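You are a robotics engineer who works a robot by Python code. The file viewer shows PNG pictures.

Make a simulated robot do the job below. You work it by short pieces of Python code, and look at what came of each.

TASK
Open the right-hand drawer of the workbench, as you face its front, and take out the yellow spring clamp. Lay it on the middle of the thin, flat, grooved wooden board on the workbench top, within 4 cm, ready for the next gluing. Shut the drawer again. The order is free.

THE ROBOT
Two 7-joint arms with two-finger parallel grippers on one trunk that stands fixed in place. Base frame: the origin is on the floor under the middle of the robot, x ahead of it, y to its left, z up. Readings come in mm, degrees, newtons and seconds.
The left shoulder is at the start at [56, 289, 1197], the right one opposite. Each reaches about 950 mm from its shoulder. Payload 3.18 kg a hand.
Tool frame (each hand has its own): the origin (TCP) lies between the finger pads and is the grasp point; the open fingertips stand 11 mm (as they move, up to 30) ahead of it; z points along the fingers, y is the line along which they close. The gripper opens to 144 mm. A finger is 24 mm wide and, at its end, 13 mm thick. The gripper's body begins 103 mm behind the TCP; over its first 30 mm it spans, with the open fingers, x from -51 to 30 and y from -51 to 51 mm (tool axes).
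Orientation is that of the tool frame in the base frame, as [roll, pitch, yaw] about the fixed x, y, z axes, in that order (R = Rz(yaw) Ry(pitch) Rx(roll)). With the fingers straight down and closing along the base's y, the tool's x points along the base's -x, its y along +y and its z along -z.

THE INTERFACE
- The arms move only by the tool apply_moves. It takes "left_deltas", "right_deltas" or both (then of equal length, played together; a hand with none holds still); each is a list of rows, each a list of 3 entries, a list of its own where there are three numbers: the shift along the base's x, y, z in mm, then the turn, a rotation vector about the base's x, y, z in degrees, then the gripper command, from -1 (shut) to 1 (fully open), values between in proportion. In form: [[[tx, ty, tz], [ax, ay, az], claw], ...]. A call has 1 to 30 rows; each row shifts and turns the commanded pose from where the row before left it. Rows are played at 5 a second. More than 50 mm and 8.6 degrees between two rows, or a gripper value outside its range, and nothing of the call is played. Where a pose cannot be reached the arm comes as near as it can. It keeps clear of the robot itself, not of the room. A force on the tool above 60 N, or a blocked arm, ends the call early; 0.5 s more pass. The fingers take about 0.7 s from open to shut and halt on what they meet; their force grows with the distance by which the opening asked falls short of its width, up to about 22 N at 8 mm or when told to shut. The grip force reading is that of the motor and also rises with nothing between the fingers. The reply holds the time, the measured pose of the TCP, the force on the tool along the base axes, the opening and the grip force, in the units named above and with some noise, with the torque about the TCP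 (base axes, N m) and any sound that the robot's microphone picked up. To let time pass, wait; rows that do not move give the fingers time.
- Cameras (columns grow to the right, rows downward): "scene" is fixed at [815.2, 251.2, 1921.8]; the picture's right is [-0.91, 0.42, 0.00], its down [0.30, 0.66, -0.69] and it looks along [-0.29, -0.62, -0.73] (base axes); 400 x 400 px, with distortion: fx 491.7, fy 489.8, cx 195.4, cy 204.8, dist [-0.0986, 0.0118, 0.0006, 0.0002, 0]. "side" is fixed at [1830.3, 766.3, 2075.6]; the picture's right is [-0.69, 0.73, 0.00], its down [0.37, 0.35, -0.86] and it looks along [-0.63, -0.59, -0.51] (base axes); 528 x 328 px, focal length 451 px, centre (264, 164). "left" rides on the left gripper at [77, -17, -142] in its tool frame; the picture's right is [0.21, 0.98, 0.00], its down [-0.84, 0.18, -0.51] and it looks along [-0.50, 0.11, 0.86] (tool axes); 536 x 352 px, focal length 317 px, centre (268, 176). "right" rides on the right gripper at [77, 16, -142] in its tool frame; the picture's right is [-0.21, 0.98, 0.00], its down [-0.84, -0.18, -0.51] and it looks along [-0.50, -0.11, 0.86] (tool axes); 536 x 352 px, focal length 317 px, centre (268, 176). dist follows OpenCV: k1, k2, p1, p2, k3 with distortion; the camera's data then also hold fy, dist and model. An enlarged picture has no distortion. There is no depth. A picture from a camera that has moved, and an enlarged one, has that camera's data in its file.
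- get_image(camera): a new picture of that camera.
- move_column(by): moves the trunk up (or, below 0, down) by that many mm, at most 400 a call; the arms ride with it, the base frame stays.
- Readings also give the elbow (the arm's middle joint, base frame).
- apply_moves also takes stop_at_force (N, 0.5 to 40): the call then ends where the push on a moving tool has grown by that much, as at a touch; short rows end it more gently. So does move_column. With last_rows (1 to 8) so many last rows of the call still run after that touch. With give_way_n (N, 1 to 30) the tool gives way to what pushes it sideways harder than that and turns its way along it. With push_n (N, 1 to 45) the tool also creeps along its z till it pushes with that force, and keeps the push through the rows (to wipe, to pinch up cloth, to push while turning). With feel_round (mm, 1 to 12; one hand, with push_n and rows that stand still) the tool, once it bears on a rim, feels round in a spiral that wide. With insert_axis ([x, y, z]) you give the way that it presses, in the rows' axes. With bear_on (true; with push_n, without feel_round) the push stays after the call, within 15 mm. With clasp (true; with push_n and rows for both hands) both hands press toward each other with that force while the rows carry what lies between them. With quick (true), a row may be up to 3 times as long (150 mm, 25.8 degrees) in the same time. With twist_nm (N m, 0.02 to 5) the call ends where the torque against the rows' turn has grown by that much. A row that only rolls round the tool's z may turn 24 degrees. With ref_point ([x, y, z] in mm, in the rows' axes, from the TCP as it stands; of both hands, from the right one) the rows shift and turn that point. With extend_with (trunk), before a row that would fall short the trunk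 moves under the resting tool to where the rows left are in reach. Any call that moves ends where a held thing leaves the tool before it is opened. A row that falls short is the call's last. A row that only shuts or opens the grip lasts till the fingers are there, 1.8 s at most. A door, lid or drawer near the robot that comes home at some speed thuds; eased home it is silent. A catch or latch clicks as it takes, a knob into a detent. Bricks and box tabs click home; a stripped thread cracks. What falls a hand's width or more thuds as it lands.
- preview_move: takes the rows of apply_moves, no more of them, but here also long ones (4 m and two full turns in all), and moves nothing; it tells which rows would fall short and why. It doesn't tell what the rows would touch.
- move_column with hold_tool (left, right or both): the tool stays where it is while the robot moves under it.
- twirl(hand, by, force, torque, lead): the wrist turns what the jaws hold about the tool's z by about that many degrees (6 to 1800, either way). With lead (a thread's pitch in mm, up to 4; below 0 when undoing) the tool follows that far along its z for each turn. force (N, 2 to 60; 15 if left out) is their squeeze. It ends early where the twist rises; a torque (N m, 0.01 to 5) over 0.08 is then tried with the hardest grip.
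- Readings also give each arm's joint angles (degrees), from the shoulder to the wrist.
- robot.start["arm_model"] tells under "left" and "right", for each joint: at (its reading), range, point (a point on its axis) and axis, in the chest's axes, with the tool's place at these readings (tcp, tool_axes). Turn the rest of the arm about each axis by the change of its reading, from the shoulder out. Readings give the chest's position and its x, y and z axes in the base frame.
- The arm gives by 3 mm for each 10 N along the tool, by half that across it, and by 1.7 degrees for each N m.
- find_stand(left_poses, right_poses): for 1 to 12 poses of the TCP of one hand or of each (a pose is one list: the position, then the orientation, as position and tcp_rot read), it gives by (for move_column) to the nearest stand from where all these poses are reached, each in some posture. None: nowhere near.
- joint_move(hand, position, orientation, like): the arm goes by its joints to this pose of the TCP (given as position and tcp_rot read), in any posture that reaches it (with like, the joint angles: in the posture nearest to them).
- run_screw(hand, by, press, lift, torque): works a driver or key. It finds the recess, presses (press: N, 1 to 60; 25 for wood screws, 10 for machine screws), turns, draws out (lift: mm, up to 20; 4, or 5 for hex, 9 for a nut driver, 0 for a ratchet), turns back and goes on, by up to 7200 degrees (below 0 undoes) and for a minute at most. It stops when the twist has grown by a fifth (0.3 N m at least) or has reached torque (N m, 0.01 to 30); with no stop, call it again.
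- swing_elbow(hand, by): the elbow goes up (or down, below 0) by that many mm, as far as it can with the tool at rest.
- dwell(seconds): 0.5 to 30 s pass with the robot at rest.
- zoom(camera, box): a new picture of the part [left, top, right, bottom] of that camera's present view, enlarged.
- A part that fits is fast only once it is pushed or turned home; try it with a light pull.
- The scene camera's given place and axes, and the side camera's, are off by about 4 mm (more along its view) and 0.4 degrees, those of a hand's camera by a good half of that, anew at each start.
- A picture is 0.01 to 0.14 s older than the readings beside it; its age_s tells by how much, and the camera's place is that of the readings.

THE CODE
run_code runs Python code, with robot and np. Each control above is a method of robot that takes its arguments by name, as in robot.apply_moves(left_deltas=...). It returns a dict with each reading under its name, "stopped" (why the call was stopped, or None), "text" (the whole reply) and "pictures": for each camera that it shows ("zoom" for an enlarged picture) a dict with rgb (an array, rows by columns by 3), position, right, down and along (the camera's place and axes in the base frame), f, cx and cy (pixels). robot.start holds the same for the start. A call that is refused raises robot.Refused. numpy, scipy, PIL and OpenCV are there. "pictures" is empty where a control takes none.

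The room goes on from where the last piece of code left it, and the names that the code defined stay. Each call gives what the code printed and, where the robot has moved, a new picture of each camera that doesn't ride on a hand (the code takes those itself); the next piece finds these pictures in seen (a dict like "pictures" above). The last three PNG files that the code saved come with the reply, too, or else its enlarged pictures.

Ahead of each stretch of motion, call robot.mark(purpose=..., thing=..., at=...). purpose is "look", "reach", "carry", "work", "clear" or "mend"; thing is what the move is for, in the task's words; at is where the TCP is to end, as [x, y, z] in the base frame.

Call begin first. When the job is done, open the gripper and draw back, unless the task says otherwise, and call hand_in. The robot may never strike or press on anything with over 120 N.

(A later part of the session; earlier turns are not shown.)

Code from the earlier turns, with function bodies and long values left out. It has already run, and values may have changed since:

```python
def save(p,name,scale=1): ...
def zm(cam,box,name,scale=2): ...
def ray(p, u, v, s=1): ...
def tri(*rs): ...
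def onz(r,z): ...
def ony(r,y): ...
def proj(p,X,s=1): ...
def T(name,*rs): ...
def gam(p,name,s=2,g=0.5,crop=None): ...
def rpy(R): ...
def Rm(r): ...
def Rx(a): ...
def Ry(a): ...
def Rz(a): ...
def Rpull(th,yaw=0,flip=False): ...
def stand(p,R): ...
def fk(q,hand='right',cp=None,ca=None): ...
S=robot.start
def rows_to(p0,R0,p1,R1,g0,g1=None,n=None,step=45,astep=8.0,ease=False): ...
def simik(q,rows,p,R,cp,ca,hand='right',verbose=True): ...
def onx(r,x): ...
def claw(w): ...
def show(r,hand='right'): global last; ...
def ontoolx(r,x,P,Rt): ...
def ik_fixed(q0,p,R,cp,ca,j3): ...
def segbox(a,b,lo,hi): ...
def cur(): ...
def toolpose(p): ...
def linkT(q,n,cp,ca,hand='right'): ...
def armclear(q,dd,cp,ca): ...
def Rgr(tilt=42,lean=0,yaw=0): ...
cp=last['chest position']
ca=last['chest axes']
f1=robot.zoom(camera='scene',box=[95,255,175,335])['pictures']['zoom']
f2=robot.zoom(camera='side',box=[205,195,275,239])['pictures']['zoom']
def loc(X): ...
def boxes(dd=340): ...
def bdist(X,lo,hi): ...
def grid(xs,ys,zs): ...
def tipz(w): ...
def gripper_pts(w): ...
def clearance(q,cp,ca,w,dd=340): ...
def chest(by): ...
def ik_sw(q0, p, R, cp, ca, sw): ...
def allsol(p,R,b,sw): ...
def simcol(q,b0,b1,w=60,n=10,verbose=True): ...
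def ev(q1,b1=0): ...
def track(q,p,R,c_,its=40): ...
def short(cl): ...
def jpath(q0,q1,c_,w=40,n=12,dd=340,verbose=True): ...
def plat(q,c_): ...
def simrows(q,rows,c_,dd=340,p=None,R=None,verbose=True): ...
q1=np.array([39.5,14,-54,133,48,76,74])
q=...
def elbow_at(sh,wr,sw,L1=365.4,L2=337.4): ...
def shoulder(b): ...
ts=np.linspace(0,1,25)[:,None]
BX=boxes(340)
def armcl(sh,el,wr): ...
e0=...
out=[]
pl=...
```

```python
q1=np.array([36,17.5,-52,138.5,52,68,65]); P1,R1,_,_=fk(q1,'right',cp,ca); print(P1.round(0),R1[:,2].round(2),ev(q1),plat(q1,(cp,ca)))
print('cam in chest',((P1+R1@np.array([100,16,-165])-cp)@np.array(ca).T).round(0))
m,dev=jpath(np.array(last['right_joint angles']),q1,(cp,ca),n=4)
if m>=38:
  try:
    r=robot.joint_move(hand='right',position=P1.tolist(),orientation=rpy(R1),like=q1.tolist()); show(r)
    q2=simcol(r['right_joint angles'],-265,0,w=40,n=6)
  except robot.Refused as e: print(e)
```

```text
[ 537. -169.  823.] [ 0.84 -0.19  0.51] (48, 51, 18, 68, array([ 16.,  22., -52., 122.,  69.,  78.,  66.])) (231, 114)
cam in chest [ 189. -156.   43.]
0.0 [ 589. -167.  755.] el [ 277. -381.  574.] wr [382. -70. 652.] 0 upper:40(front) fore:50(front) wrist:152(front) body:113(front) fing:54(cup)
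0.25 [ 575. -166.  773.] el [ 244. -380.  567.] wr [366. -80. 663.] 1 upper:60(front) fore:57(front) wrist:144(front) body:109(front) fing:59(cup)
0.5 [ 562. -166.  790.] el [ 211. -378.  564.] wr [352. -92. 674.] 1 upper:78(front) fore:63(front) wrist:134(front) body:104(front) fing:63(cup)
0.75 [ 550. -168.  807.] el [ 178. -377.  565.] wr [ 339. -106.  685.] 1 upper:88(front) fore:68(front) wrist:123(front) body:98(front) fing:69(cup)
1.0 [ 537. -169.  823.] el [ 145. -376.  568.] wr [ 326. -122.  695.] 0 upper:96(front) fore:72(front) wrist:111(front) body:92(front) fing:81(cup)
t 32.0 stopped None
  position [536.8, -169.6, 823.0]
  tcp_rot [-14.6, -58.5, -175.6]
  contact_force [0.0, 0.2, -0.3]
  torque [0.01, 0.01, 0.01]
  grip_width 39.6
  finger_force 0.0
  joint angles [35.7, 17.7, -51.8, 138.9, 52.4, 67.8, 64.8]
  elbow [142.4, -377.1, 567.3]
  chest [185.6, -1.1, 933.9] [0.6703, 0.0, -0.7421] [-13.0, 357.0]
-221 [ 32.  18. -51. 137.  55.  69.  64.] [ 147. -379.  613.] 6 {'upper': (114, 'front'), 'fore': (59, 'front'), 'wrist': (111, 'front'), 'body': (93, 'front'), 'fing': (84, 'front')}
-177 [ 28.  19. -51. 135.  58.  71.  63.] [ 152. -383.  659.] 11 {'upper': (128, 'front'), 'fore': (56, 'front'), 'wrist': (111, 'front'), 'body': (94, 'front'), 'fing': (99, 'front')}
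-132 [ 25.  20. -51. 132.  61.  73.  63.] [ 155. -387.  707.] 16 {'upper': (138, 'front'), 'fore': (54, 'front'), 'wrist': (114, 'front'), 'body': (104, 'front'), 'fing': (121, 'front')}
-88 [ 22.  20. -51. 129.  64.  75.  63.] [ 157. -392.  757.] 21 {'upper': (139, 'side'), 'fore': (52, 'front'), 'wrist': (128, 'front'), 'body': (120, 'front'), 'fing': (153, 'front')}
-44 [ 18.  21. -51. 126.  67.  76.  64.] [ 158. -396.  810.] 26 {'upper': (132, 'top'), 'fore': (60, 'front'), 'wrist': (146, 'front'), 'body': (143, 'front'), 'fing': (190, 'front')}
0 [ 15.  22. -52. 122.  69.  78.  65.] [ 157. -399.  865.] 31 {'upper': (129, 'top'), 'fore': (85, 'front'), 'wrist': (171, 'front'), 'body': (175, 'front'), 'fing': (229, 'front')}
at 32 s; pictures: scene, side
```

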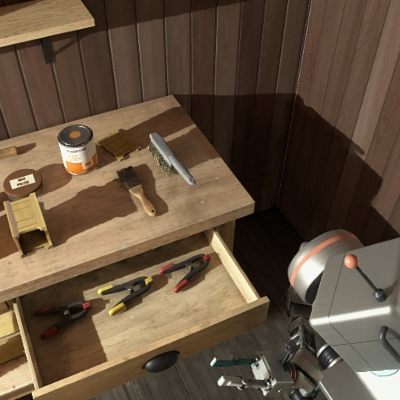

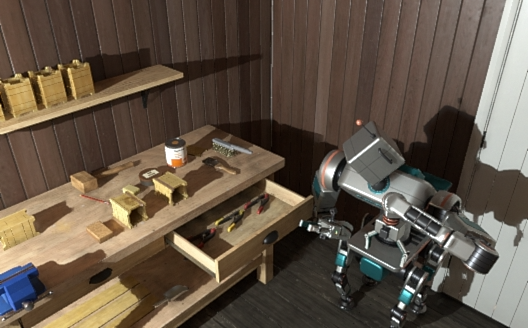

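```python
r=robot.move_column(by=100); show(r)
cl=clearance(r['right_joint angles'],r['chest position'],r['chest axes'],40); print(short(cl),chest(-165)[0])
if cl['fore'][0]>42:
    r=robot.move_column(by=165); show(r)
    print(short(clearance(r['right_joint angles'],r['chest position'],r['chest axes'],40)))
```

```text
t 34.0 stopped None
  position [537.4, -169.2, 921.3]
  tcp_rot [-14.7, -58.4, -175.5]
  contact_force [-0.5, 0.3, 0.2]
  torque [0.01, 0.02, 0.01]
  grip_width 39.6
  finger_force 0.1
  joint angles [25.0, 18.9, -50.6, 132.5, 60.5, 71.8, 63.7]
  elbow [157.5, -384.0, 672.0]
  chest [122.1, -0.5, 1033.3] [0.8977, -0.0001, -0.4407] [-113.0, 257.0]
upper:137(front) fore:55(front) wrist:111(front) body:96(front) fing:103(front) [np.float64(136.1644576748837), 0, 1034]
t 36.7 stopped None
  position [538.4, -168.2, 1087.9]
  tcp_rot [-14.6, -58.2, -175.6]
  contact_force [0.1, -0.3, 0.6]
  torque [0.0, 0.04, 0.01]
  grip_width 39.6
  finger_force 0.1
  joint angles [12.8, 19.2, -48.8, 121.6, 68.5, 73.2, 67.3]
  elbow [145.7, -386.2, 855.2]
  chest [36.9, -0.0, 1197.4] [0.9995, 0.0, -0.0303] [-278.0, 92.0]
upper:146(top) fore:87(front) wrist:169(front) body:174(front) fing:229(front)
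at 37 s; pictures: scene, side
```

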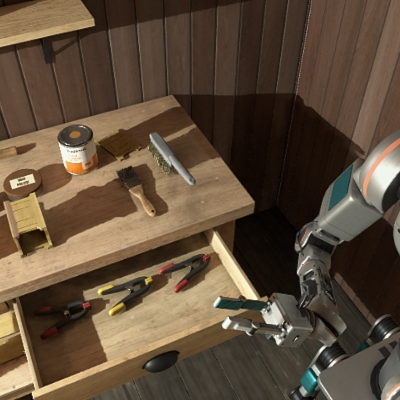

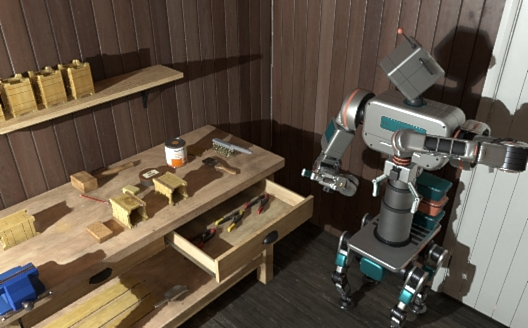

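```python
cp=last['chest position'];ca=last['chest axes'];C=(cp,ca)
TILT=43
RG=Rgr(TILT,0,3)@Rz(180)
Ppre=np.array([600,-420,885.])
q3,c=ik_sw([13,44,-5,113,63,-88,43],Ppre,RG,cp,ca,62); print(q3.round(0),c)
m,dev=jpath(np.array(last['right_joint angles']),q3,C); print(m,dev)
for hd in (-60,-66,-72):
    RP=Rgr(TILT,0,hd)@Rz(180); Pp=np.array([517,-997,912.])-22*np.array([np.cos(np.radians(hd)),np.sin(np.radians(hd)),0])
    q,c=ik_sw([50,70,-10,50,60,-80,60],Pp,RP,cp,ca,65); print(hd,q.round(0),round(c,2),short(clearance(q,cp,ca,80)))
```

```text
[ 16.  56. -17. 117.  61. -79.  54.] 4.362686932127007e-24
0.0 [ 538. -169. 1087.] el [ 145. -386.  856.] wr [ 327. -122.  959.] 0 upper:146(top) fore:87(front) wrist:169(front) body:174(front) fing:229(front)
0.08 [ 542. -154. 1107.] el [ 146. -406.  862.] wr [ 342. -147.  956.] 25 upper:127(top) fore:76(front) wrist:148(front) body:177(front) fing:253(front)
0.17 [ 545. -136. 1115.] el [ 147. -425.  870.] wr [ 355. -173.  956.] 44 upper:110(top) fore:68(front) wrist:129(front) body:182(front) fing:273(front)
0.25 [ 549. -118. 1110.] el [ 148. -444.  879.] wr [ 367. -200.  957.] 57 upper:93(top) fore:64(front) wrist:113(front) body:181(front) fing:276(front)
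0.33 [ 554. -104. 1092.] el [ 148. -462.  889.] wr [ 379. -226.  961.] 67 upper:78(top) fore:65(front) wrist:103(front) body:163(front) fing:257(front)
0.42 [ 562.  -99. 1065.] el [ 148. -480.  899.] wr [ 389. -253.  967.] 77 upper:66(top) fore:71(front) wrist:99(front) body:140(front) fing:231(front)
0.5 [ 570. -106. 1030.] el [ 148. -497.  911.] wr [ 399. -280.  975.] 92 upper:56(top) fore:63(top) wrist:102(front) body:125(front) fing:198(front)
0.58 [ 580. -126.  992.] el [ 147. -514.  924.] wr [ 407. -307.  985.] 108 upper:51(top) fore:57(top) wrist:111(front) body:113(front) fing:161(front)
0.67 [ 590. -160.  954.] el [ 146. -530.  937.] wr [ 414. -333.  998.] 116 upper:51(top) fore:54(top) wrist:113(front) body:99(front) fing:120(front)
0.75 [ 599. -209.  921.] el [ 145. -545.  952.] wr [ 420. -359. 1013.] 110 upper:55(top) fore:55(top) wrist:117(front) body:78(front) fing:78(front)
0.83 [ 604. -271.  896.] el [ 143. -559.  967.] wr [ 424. -383. 1029.] 90 upper:64(top) fore:62(top) wrist:129(front) body:69(front) fing:33(front)
0.92 [ 605. -342.  883.] el [ 141. -573.  983.] wr [ 427. -407. 1048.] 53 upper:76(top) fore:72(top) wrist:151(front) body:85(front) fing:36(front)
1.0 [ 600. -420.  885.] el [ 138. -585. 1000.] wr [ 429. -429. 1069.] 0 upper:91(top) fore:86(top) wrist:159(top) body:115(top) fing:80(front)
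33 116
-60 [ 32.  69. -12.  51.  59. -65.  52.] 0.0 upper:168(top) fore:82(brush) wrist:44(brush) body:0(brush) fing:5(top)
-66 [ 37.  68. -18.  49.  55. -68.  61.] 0.0 upper:165(top) fore:82(brush) wrist:46(brush) body:3(brush) fing:1(brush)
-72 [ 43.  66. -24.  47.  52. -71.  69.] 0.0 upper:163(top) fore:83(brush) wrist:51(brush) body:8(brush) fing:5(top)
at 37 s; pictures: none, as the robot has not moved
```

```python
Ppre=np.array([600,-425,900.])
q3,c=ik_sw(q3,Ppre,RG,cp,ca,62)
print(jpath(np.array(last['right_joint angles']),q3,C,verbose=False,n=20))
try:
    r=robot.joint_move(hand='right',position=Ppre.tolist(),orientation=rpy(RG),like=q3.tolist()); show(r)
    h7=robot.get_image(camera='right')['pictures']['right']; gam(h7,'r.png',2,0.8)
except robot.Refused as e: print(e)
```

```text
(40, 111)
t 41.1 stopped None
  position [600.4, -425.9, 899.9]
  tcp_rot [179.9, 42.9, -177.0]
  contact_force [0.2, -0.6, -0.8]
  torque [-0.02, -0.02, 0.02]
  grip_width 39.6
  finger_force 0.1
  joint angles [17.4, 57.7, -16.9, 117.6, 63.6, -80.0, 54.4]
  elbow [139.2, -591.0, 1013.1]
  chest [37.1, -0.0, 1197.7] [0.9995, 0.0, -0.0302] [-278.0, 92.0]
at 41 s; pictures: scene, side, r.png
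```

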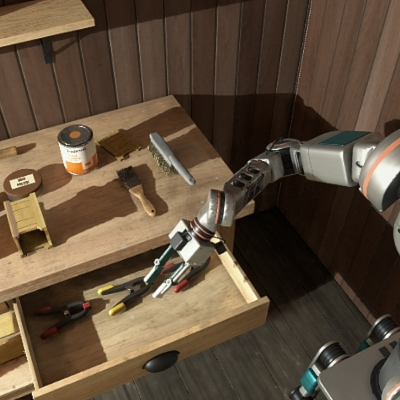

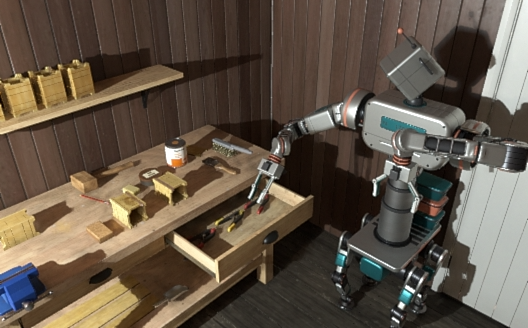

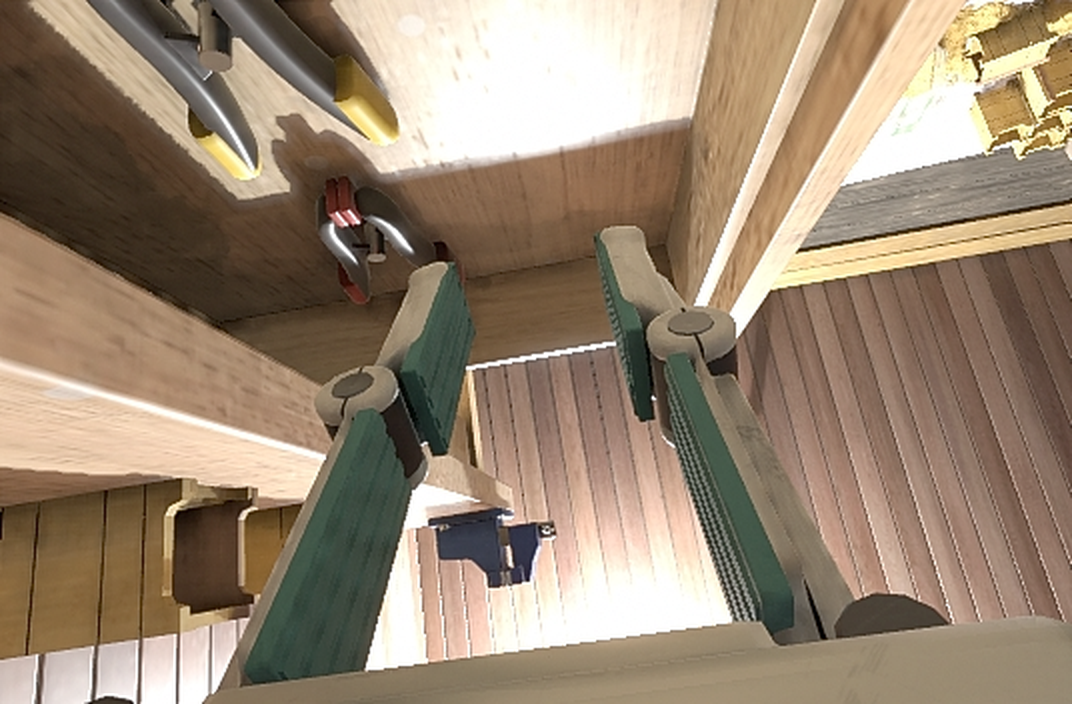

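```python
T('pin top',ray(f1,361,324,2),ray(f2,439,321,2),ray(h7,216,62,2))
T('floor spot',ray(f1,375,615,2),ray(f2,547,519,2),ray(h7,412,25,2))
print('pin by hand cam',onz(ray(h7,216,62,2),741.5),'spot',onz(ray(h7,412,25,2),716.5))
print('lower edge',[onz(ray(h7,*uv,2),828) for uv in [(0,211),(150,291),(320,385)]])
def fine_pts(w):
    tz=np.interp(w,[0,20,44,57,80,100,120,144],[31,32,31,29.5,26,22,17.6,11]); L=[]
    for s in (1,-1):
        for x in (-13,13):
            a=np.array([x,s*(w/2+20),tz-63]); b=np.array([x,s*(22+w*0.21),-104])
            L.append(a+(b-a)*np.linspace(0,1,12)[:,None])
            ang=np.linspace(0,2*np.pi,12); L.append(np.c_[np.full(12,x*15/13),s*(w/2+15)+10*np.cos(ang),tz-59+10*np.sin(ang)])
    L.append(grid([-32,32],[-52,52],np.linspace(-185,-103,12))); L.append(grid(np.linspace(-32,32,8),[-52,52],[-185,-103]))
    return np.vstack(L)
def RGl(lean,yaw=3): return Rgr(TILT,lean,yaw)@Rz(180)
Ft=np.array([12,-72,11.])
for F,l in (([625,-520,765],8),([630,-550,752],8),([632,-574,749],8),([641,-576,735],4),([650,-578,719.5],0)):
    R=RGl(l); p=np.array(F)-R@Ft
    q,c=ik_sw(q3,p,R,cp,ca,62)
    print(F,p.round(0),'to bench',bdist(fine_pts(144)@R.T+p,*BX['top']).min().round(1),'near tip z',(p+R@[12,85,11])[2].round(1),short(clearance(q,cp,ca,144)))
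```

```text
pin top all (array([ 651.7, -542.3,  740.1]), [2.6, 0.5, 2.4]) | pairs [array([ 652.1, -542.9,  741.3]), array([ 652.2, -542.9,  739.2]), array([ 651.2, -541.1,  739.6])]
floor spot all (array([ 677.5, -464.7,  715.7]), [2.6, 0.9, 3.5]) | pairs [array([ 678. , -466.2,  716.4]), array([ 677.4, -464.4,  715.4]), array([ 677.1, -463.6,  715.1])]
pin by hand cam [ 648.6 -538.8  741.5] spot [ 674.  -461.4  716.5]
lower edge [array([ 603.4, -580.1,  828. ]), array([ 669.4, -579. ,  828. ]), array([ 833. , -579.5,  828. ])]
[625, -520, 765] [ 622. -446.  771.] to bench 37.8 near tip z 743.1 upper:65(top) fore:42(top) wrist:95(top) body:50(side) fing:26(floor)
[630, -550, 752] [ 627. -476.  758.] to bench 12.0 near tip z 730.1 upper:67(top) fore:34(top) wrist:63(top) body:50(top) fing:7(top)
[632, -574, 749] [ 629. -500.  755.] to bench 4.0 near tip z 727.1 upper:71(top) fore:30(top) wrist:38(top) body:27(top) fing:7(top)
[641, -576, 735] [ 638. -503.  746.] to bench 9.4 near tip z 724.0 upper:66(top) fore:27(top) wrist:25(top) body:19(top) fing:7(floor)
[650, -578, 719.5] [ 648. -506.  736.] to bench 9.2 near tip z 719.5 upper:60(top) fore:17(top) wrist:12(top) body:9(top) fing:3(floor)
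at 41 s; pictures: none, as the robot has not moved
```

```python
def path_rows(ways,p0,R0,g0):
    rows=[]
    for p,R,g,n in ways:
        rows+=rows_to(p0,R0,p,R,g0,g,n=n); p0,R0,g0=np.array(p,float),R,g
    return rows
YAW=2.5
def atF(F,l): R=RGl(l,YAW); return np.array(F,float)-R@Ft,R
P,Rt=Ppre.copy(),RG.copy()
rows=path_rows([(*atF([622,-515,790],7),1,5),(*atF([626,-526,764],8),1,2),(*atF([629,-546,753],8),1,2)],P,Rt,claw(40))
simrows(np.array(last['right_joint angles']),rows,C)
robot.mark(purpose='reach',thing='yellow spring clamp',at=[648,-503,736])
r=robot.apply_moves(right_deltas=rows); show(r)
Pc,Rc=atF([629,-546,753],8); print(Pc,rpy(Rc))
h8=robot.get_image(camera='right')['pictures']['right']; gam(h8,'r.png',2,0.8)
s8=robot.zoom(camera='side',box=[190,150,310,240])['pictures']['zoom']; gam(s8,'b.png',2,0.8)
c8=robot.zoom(camera='scene',box=[85,200,225,340])['pictures']['zoom']; gam(c8,'a.png',2.2,0.8)
```

```text
[ 605. -429.  878.] [ 16.  56. -18. 116.  60. -78.  53.] [ 139. -585. 1000.] 63 upper:91(top) fore:85(top) wrist:150(top) body:106(top) fing:77(front)
[ 609. -432.  858.] [ 16.  55. -19. 114.  56. -76.  51.] [ 138. -579.  991.] 62 upper:84(top) fore:75(top) wrist:137(top) body:96(top) fing:66(front)
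[ 613. -435.  837.] [ 15.  53. -20. 112.  52. -74.  50.] [ 138. -573.  982.] 62 upper:77(top) fore:65(top) wrist:124(top) body:87(side) fing:50(front)
[ 617. -439.  817.] [ 15.  51. -21. 109.  49. -72.  48.] [ 138. -566.  973.] 61 upper:71(top) fore:56(top) wrist:114(top) body:78(side) fing:39(front)
[ 621. -442.  796.] [ 14.  50. -22. 106.  45. -70.  47.] [ 138. -558.  964.] 61 upper:66(top) fore:48(top) wrist:105(top) body:64(side) fing:28(front)
[ 623. -448.  783.] [ 14.  49. -23. 104.  44. -68.  45.] [ 138. -556.  961.] 61 upper:65(top) fore:44(top) wrist:96(top) body:56(side) fing:31(top)
[ 625. -453.  769.] [ 14.  49. -23. 102.  42. -65.  44.] [ 137. -553.  958.] 61 upper:63(top) fore:40(top) wrist:89(top) body:52(side) fing:24(floor)
[ 626. -463.  764.] [ 14.  49. -23. 101.  42. -63.  42.] [ 136. -556.  960.] 62 upper:65(top) fore:38(top) wrist:78(top) body:52(side) fing:19(floor)
[ 628. -473.  758.] [ 14.  50. -23.  99.  42. -61.  41.] [ 135. -558.  962.] 63 upper:67(top) fore:36(top) wrist:67(top) body:52(side) fing:11(top)
t 43.4 stopped None
  position [625.9, -473.0, 758.2]
  tcp_rot [-169.1, 42.6, -170.0]
  contact_force [0.3, 0.0, 0.0]
  torque [-0.03, -0.02, 0.03]
  grip_width 143.9
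  finger_force 0.1
  joint angles [13.3, 49.5, -23.4, 99.0, 41.8, -60.6, 41.1]
  elbow [134.4, -555.4, 964.7]
  chest [36.9, -0.0, 1197.8] [0.9995, 0.0, -0.03] [-278.0, 92.0]
  extra {"right joints allow a turn about the tool's z of": [160.0, -280.0]}
[ 627.06449809 -472.45650504  759.05046951] [-169.12, 42.48, -170.11]
at 43 s; pictures: scene, side, r.png, b.png, a.png
```

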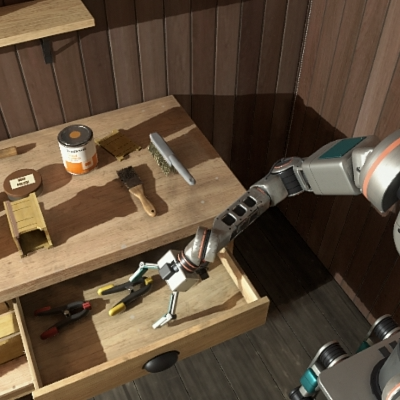

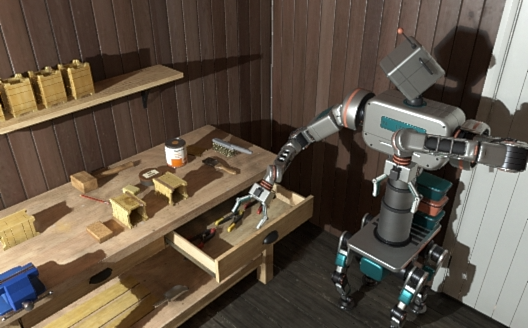

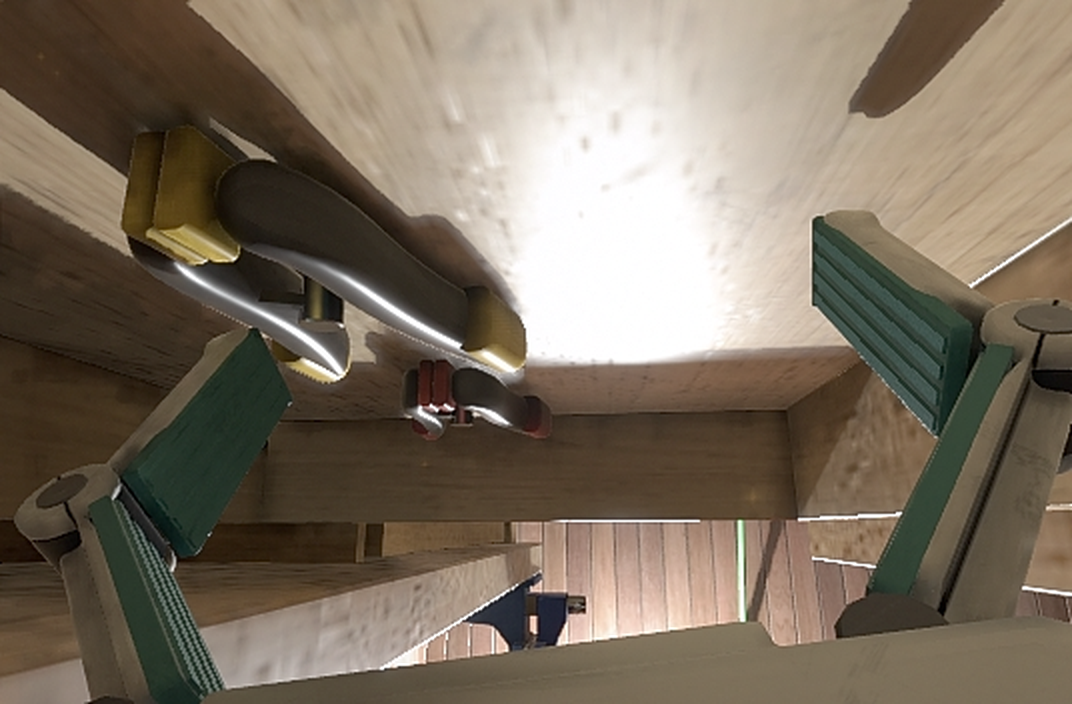

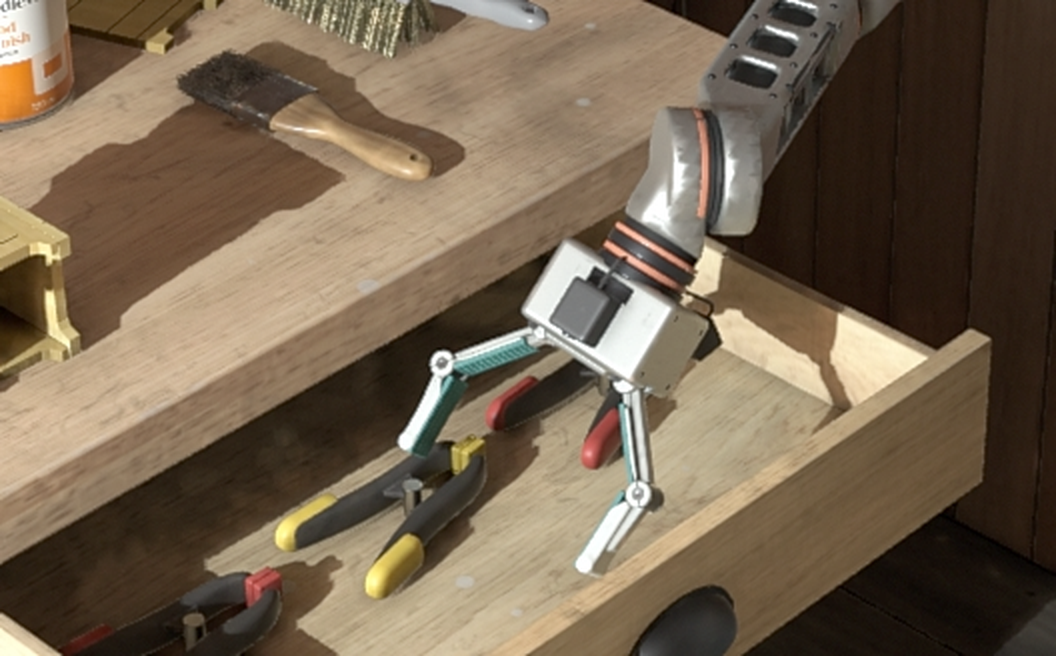

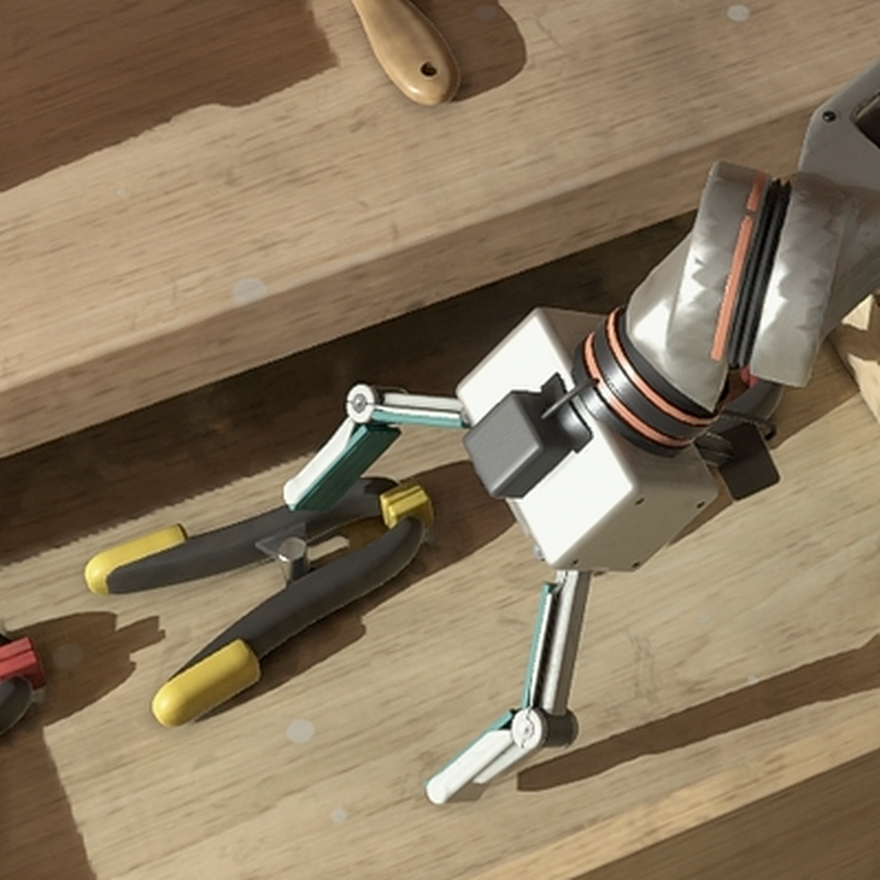

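```python
T('pin hand-hand',ray(h7,216,62,2),ray(h8,322,324,2))
P,Rt=cur()
for n,a,b in [('knuckle far',(360,402),(441,362)),('knuckle near',(527,728),(638,494)),('tip far top',(297,508),(417,454)),('body far front',(459,383),(525,304)),('body far rear',(539,310),(567,240)),('body near front',(557,566),(637,385)),('wrist far',(718,163),(665,108))]:
    X,e=tri(ray(c8,*a,2.2),ray(s8,*b,2)); print(n,X,e,'tool',(Rt.T@(X-P)).round(1))
a,b=toolpose(h8)
print('tip',ontoolx(ray(h8,255,328,2),12,a,b),ontoolx(ray(h8,814,217,2),12,a,b),ontoolx(ray(h8,845,210,2),12,a,b))
print('lower edge',[onz(ray(h8,*uv,2),828) for uv in [(0,665),(250,608),(480,557)]])
for z in (826,828,830): print(z,onz(ray(h8,0,665,2),z),onz(ray(h7,0,211,2),z))
```

```text
pin hand-hand all (array([ 646.4, -537.6,  743.7]), [0.1, 0.1]) | pairs 
knuckle far [ 607.9 -556.6  811.3] [0.9, 0.9] tool [-12.2 -89.3 -44.8]
knuckle near [ 598.4 -386.   785.5] [1.1, 1.1] tool [ -9.7  83.5 -44.8]
tip far top [ 645.4 -545.3  763. ] [3.0, 3.0] tool [ -8.1 -73.1  15.1]
body far front [ 575.4 -509.3  864.1] [1.3, 1.3] tool [ -30.4  -48.4 -108.7]
body far rear [ 537.6 -507.1  897.3] [1.3, 1.3] tool [ -25.8  -49.2 -158.8]
body near front [ 567.4 -418.3  840.7] [3.2, 3.2] tool [ -20.4   45.2 -103.7]
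wrist far [ 461.  -491.2  972. ] [1.8, 1.8] tool [ -22.9  -40.4 -266.6]
tip [ 12.  -76.6  11.4] [12.  73.5 11.4] [12.  81.2 11.9]
lower edge [array([ 593. , -569.8,  828. ]), array([ 685., -572.,  828.]), array([1100.9, -575.7,  828. ])]
826 [ 582.9 -560.2  826. ] [ 606.  -582.8  826. ]
828 [ 593.  -569.8  828. ] [ 603.4 -580.1  828. ]
830 [ 603.  -579.4  830. ] [ 600.9 -577.4  830. ]
at 43 s; pictures: none, as the robot has not moved
```

```python
rows=path_rows([(*atF([633,-572,749.5],8),1,3),(*atF([649,-574.5,721],0),1,4)],Pc,Rc,1)
simrows(np.array(last['right_joint angles']),rows,C)
r=robot.apply_moves(right_deltas=rows,stop_at_force=5); show(r)
Pc,Rc=atF([649,-574.5,721],0); print(Pc,rpy(Rc))
h9=robot.get_image(camera='right')['pictures']['right']; gam(h9,'r.png',2,0.8)
s9=robot.zoom(camera='side',box=[190,150,310,240])['pictures']['zoom']; gam(s9,'b.png',2,0.8)
c9=robot.zoom(camera='scene',box=[85,200,225,340])['pictures']['zoom']; gam(c9,'a.png',2.2,0.8)
```

```text
[ 628. -481.  755.] [ 13.  50. -23.  98.  42. -59.  40.] [ 134. -560.  965.] 64 upper:69(top) fore:35(top) wrist:59(top) body:47(top) fing:7(top)
[ 630. -489.  754.] [ 14.  51. -23.  97.  43. -58.  39.] [ 134. -563.  968.] 65 upper:71(top) fore:34(top) wrist:50(top) body:39(top) fing:8(top)
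[ 631. -498.  753.] [ 14.  51. -23.  96.  44. -57.  37.] [ 134. -565.  971.] 65 upper:73(top) fore:34(top) wrist:42(top) body:30(top) fing:8(floor)
[ 635. -499.  748.] [ 14.  51. -24.  94.  46. -55.  36.] [ 137. -565.  971.] 66 upper:71(top) fore:32(top) wrist:35(top) body:27(top) fing:6(floor)
[ 639. -500.  744.] [ 15.  51. -24.  92.  49. -53.  34.] [ 140. -564.  972.] 66 upper:69(top) fore:30(top) wrist:29(top) body:24(top) fing:5(floor)
[ 643. -501.  739.] [ 16.  51. -24.  90.  51. -51.  32.] [ 143. -563.  972.] 66 upper:67(top) fore:25(top) wrist:23(top) body:19(top) fing:3(floor)
[ 647. -502.  734.] [ 17.  51. -25.  87.  54. -49.  29.] [ 147. -563.  973.] 66 upper:65(top) fore:20(top) wrist:17(top) body:14(top) fing:1(floor)
t 46.1 stopped None
  position [646.3, -501.0, 736.6]
  tcp_rot [-180.0, 42.8, -177.5]
  contact_force [0.6, -0.3, -0.2]
  torque [-0.01, -0.02, -0.02]
  grip_width 143.9
  finger_force 0.2
  joint angles [17.1, 51.0, -24.9, 87.6, 54.6, -49.4, 29.2]
  elbow [147.2, -562.5, 973.7]
  chest [36.9, -0.0, 1197.8] [0.9995, 0.0, -0.03] [-278.0, 92.0]
  extra {"right joints allow a turn about the tool's z of": [180.0, -300.0]}
[ 647.13245375 -502.5129455   737.22887104] [-180.0, 43.0, -177.5]
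at 46 s; pictures: scene, side, r.png, b.png, a.png
```

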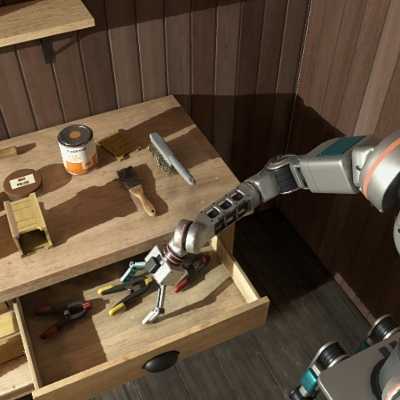

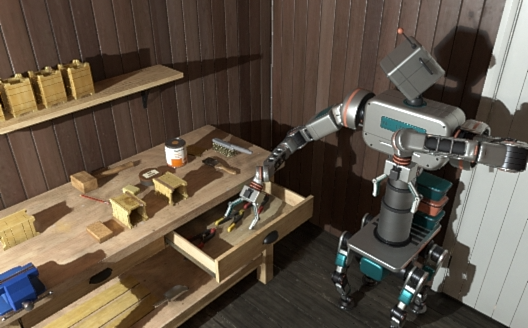

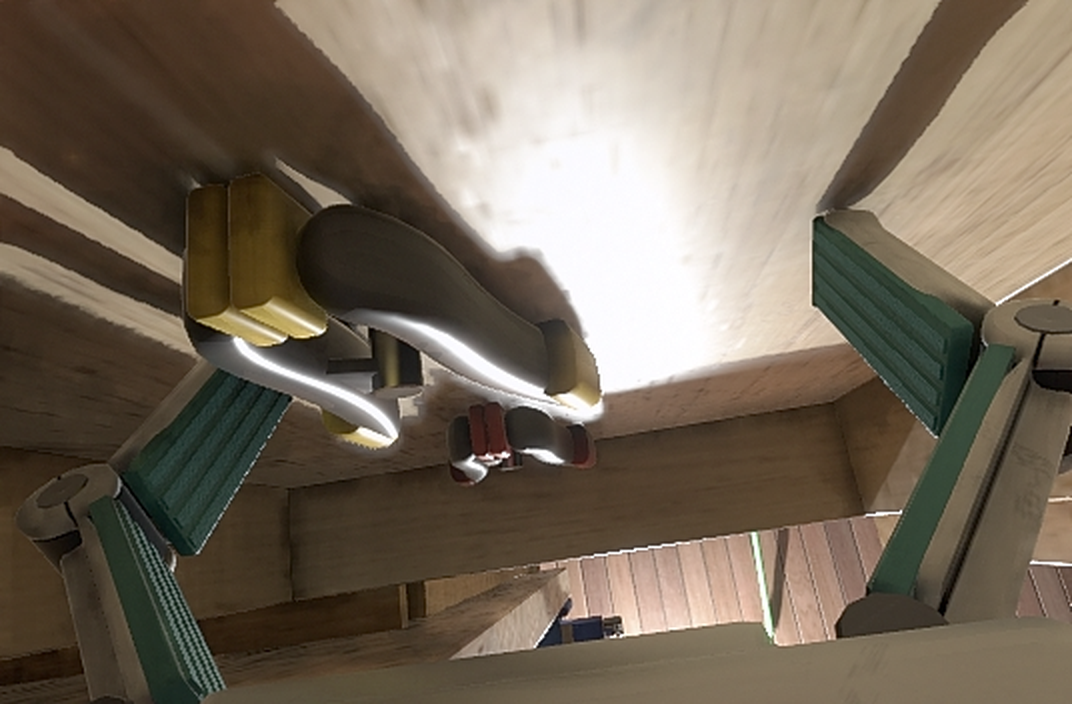

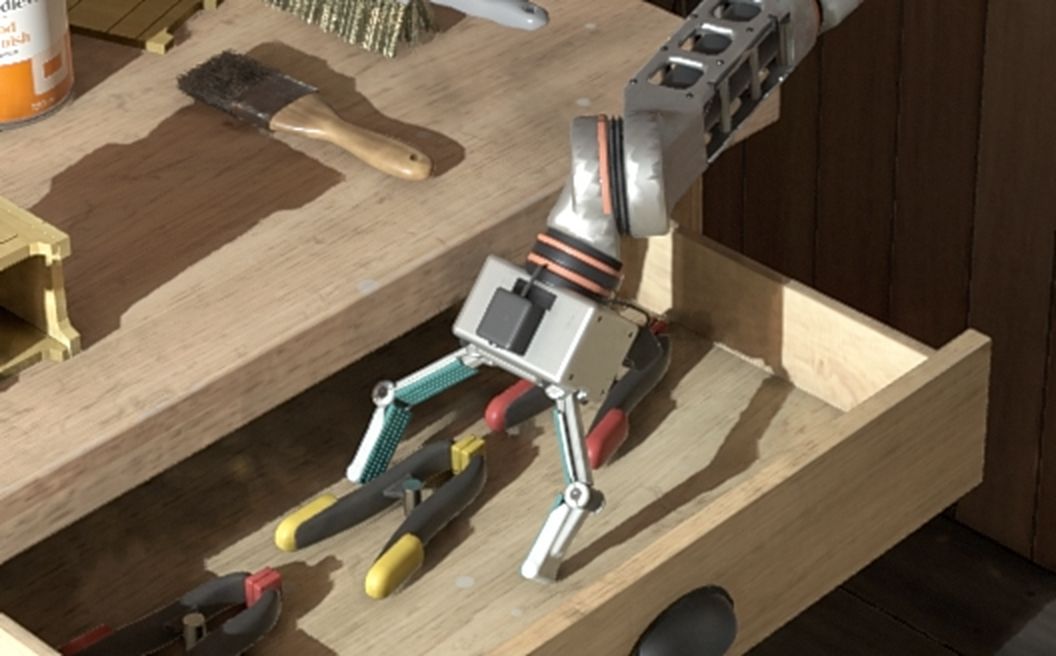

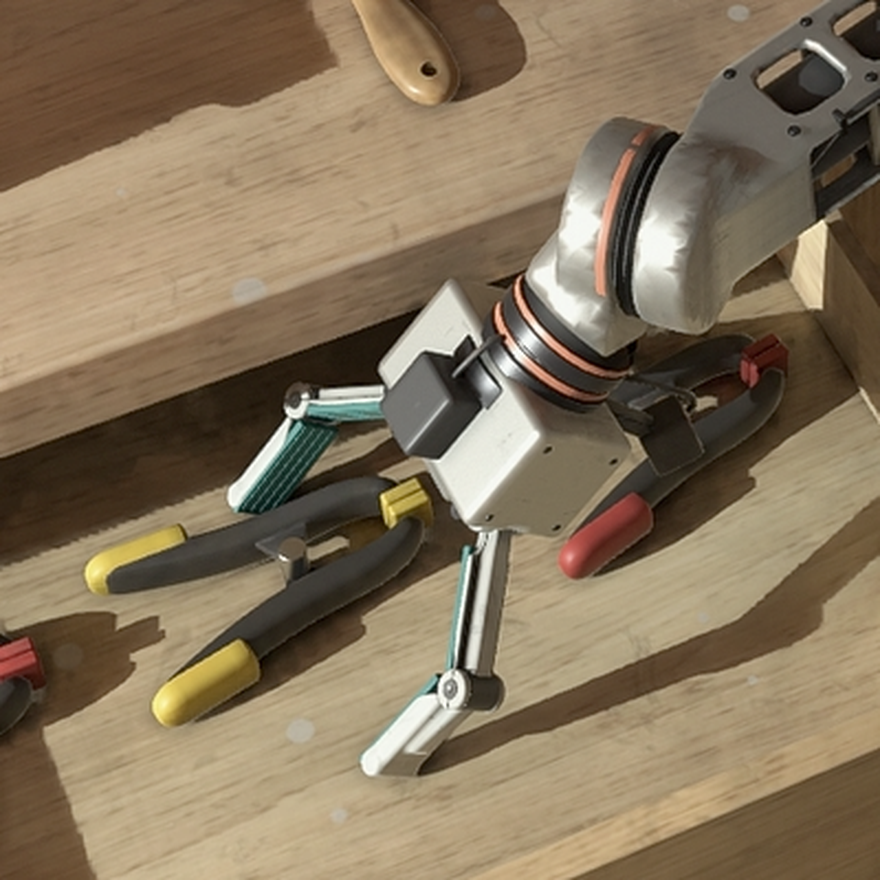

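```python
ws=[144,132,120,108,96,84,72,62]; tzs=[11,14.6,17.8,20.7,23.3,25.6,27.6,29.3]
rows=[[(-Rc[:,2]*(tzs[i]-tzs[i-1])).tolist(),[0,0,0],claw(ws[i])] for i in range(1,len(ws))]
rows+=[[(-Rc[:,2]*0.7).tolist(),[0,0,0],claw(52)],[[0,0,0],[0,0,0],-1],[[0,0,0],[0,0,0],-1]]
r=robot.apply_moves(right_deltas=rows); show(r)
Pc=Pc-Rc[:,2]*19; print(Pc)
h10=robot.get_image(camera='right')['pictures']['right']; gam(h10,'r.png',2,0.7)
s10=robot.zoom(camera='side',box=[205,185,285,235])['pictures']['zoom']; gam(s10,'b.png',2,0.8)
c10=robot.zoom(camera='scene',box=[95,245,185,335])['pictures']['zoom']; gam(c10,'a.png',2.2,0.8)
```

```text
t 48.6 stopped None
  position [633.9, -503.4, 751.9]
  tcp_rot [179.9, 43.2, -177.6]
  contact_force [0.6, 0.7, 0.3]
  torque [0.01, 0.01, -0.02]
  grip_width 58.8
  finger_force 20.8
  joint angles [14.4, 53.4, -23.4, 91.8, 54.3, -50.2, 32.2]
  elbow [137.6, -571.6, 984.0]
  chest [36.9, -0.0, 1197.8] [0.9995, 0.0, -0.03] [-278.0, 92.0]
  extra {"right joints allow a turn about the tool's z of": [180.0, -290.0]}
[ 634.18681803 -503.07816416  751.12459137]
at 49 s; pictures: scene, side, r.png, b.png, a.png
```

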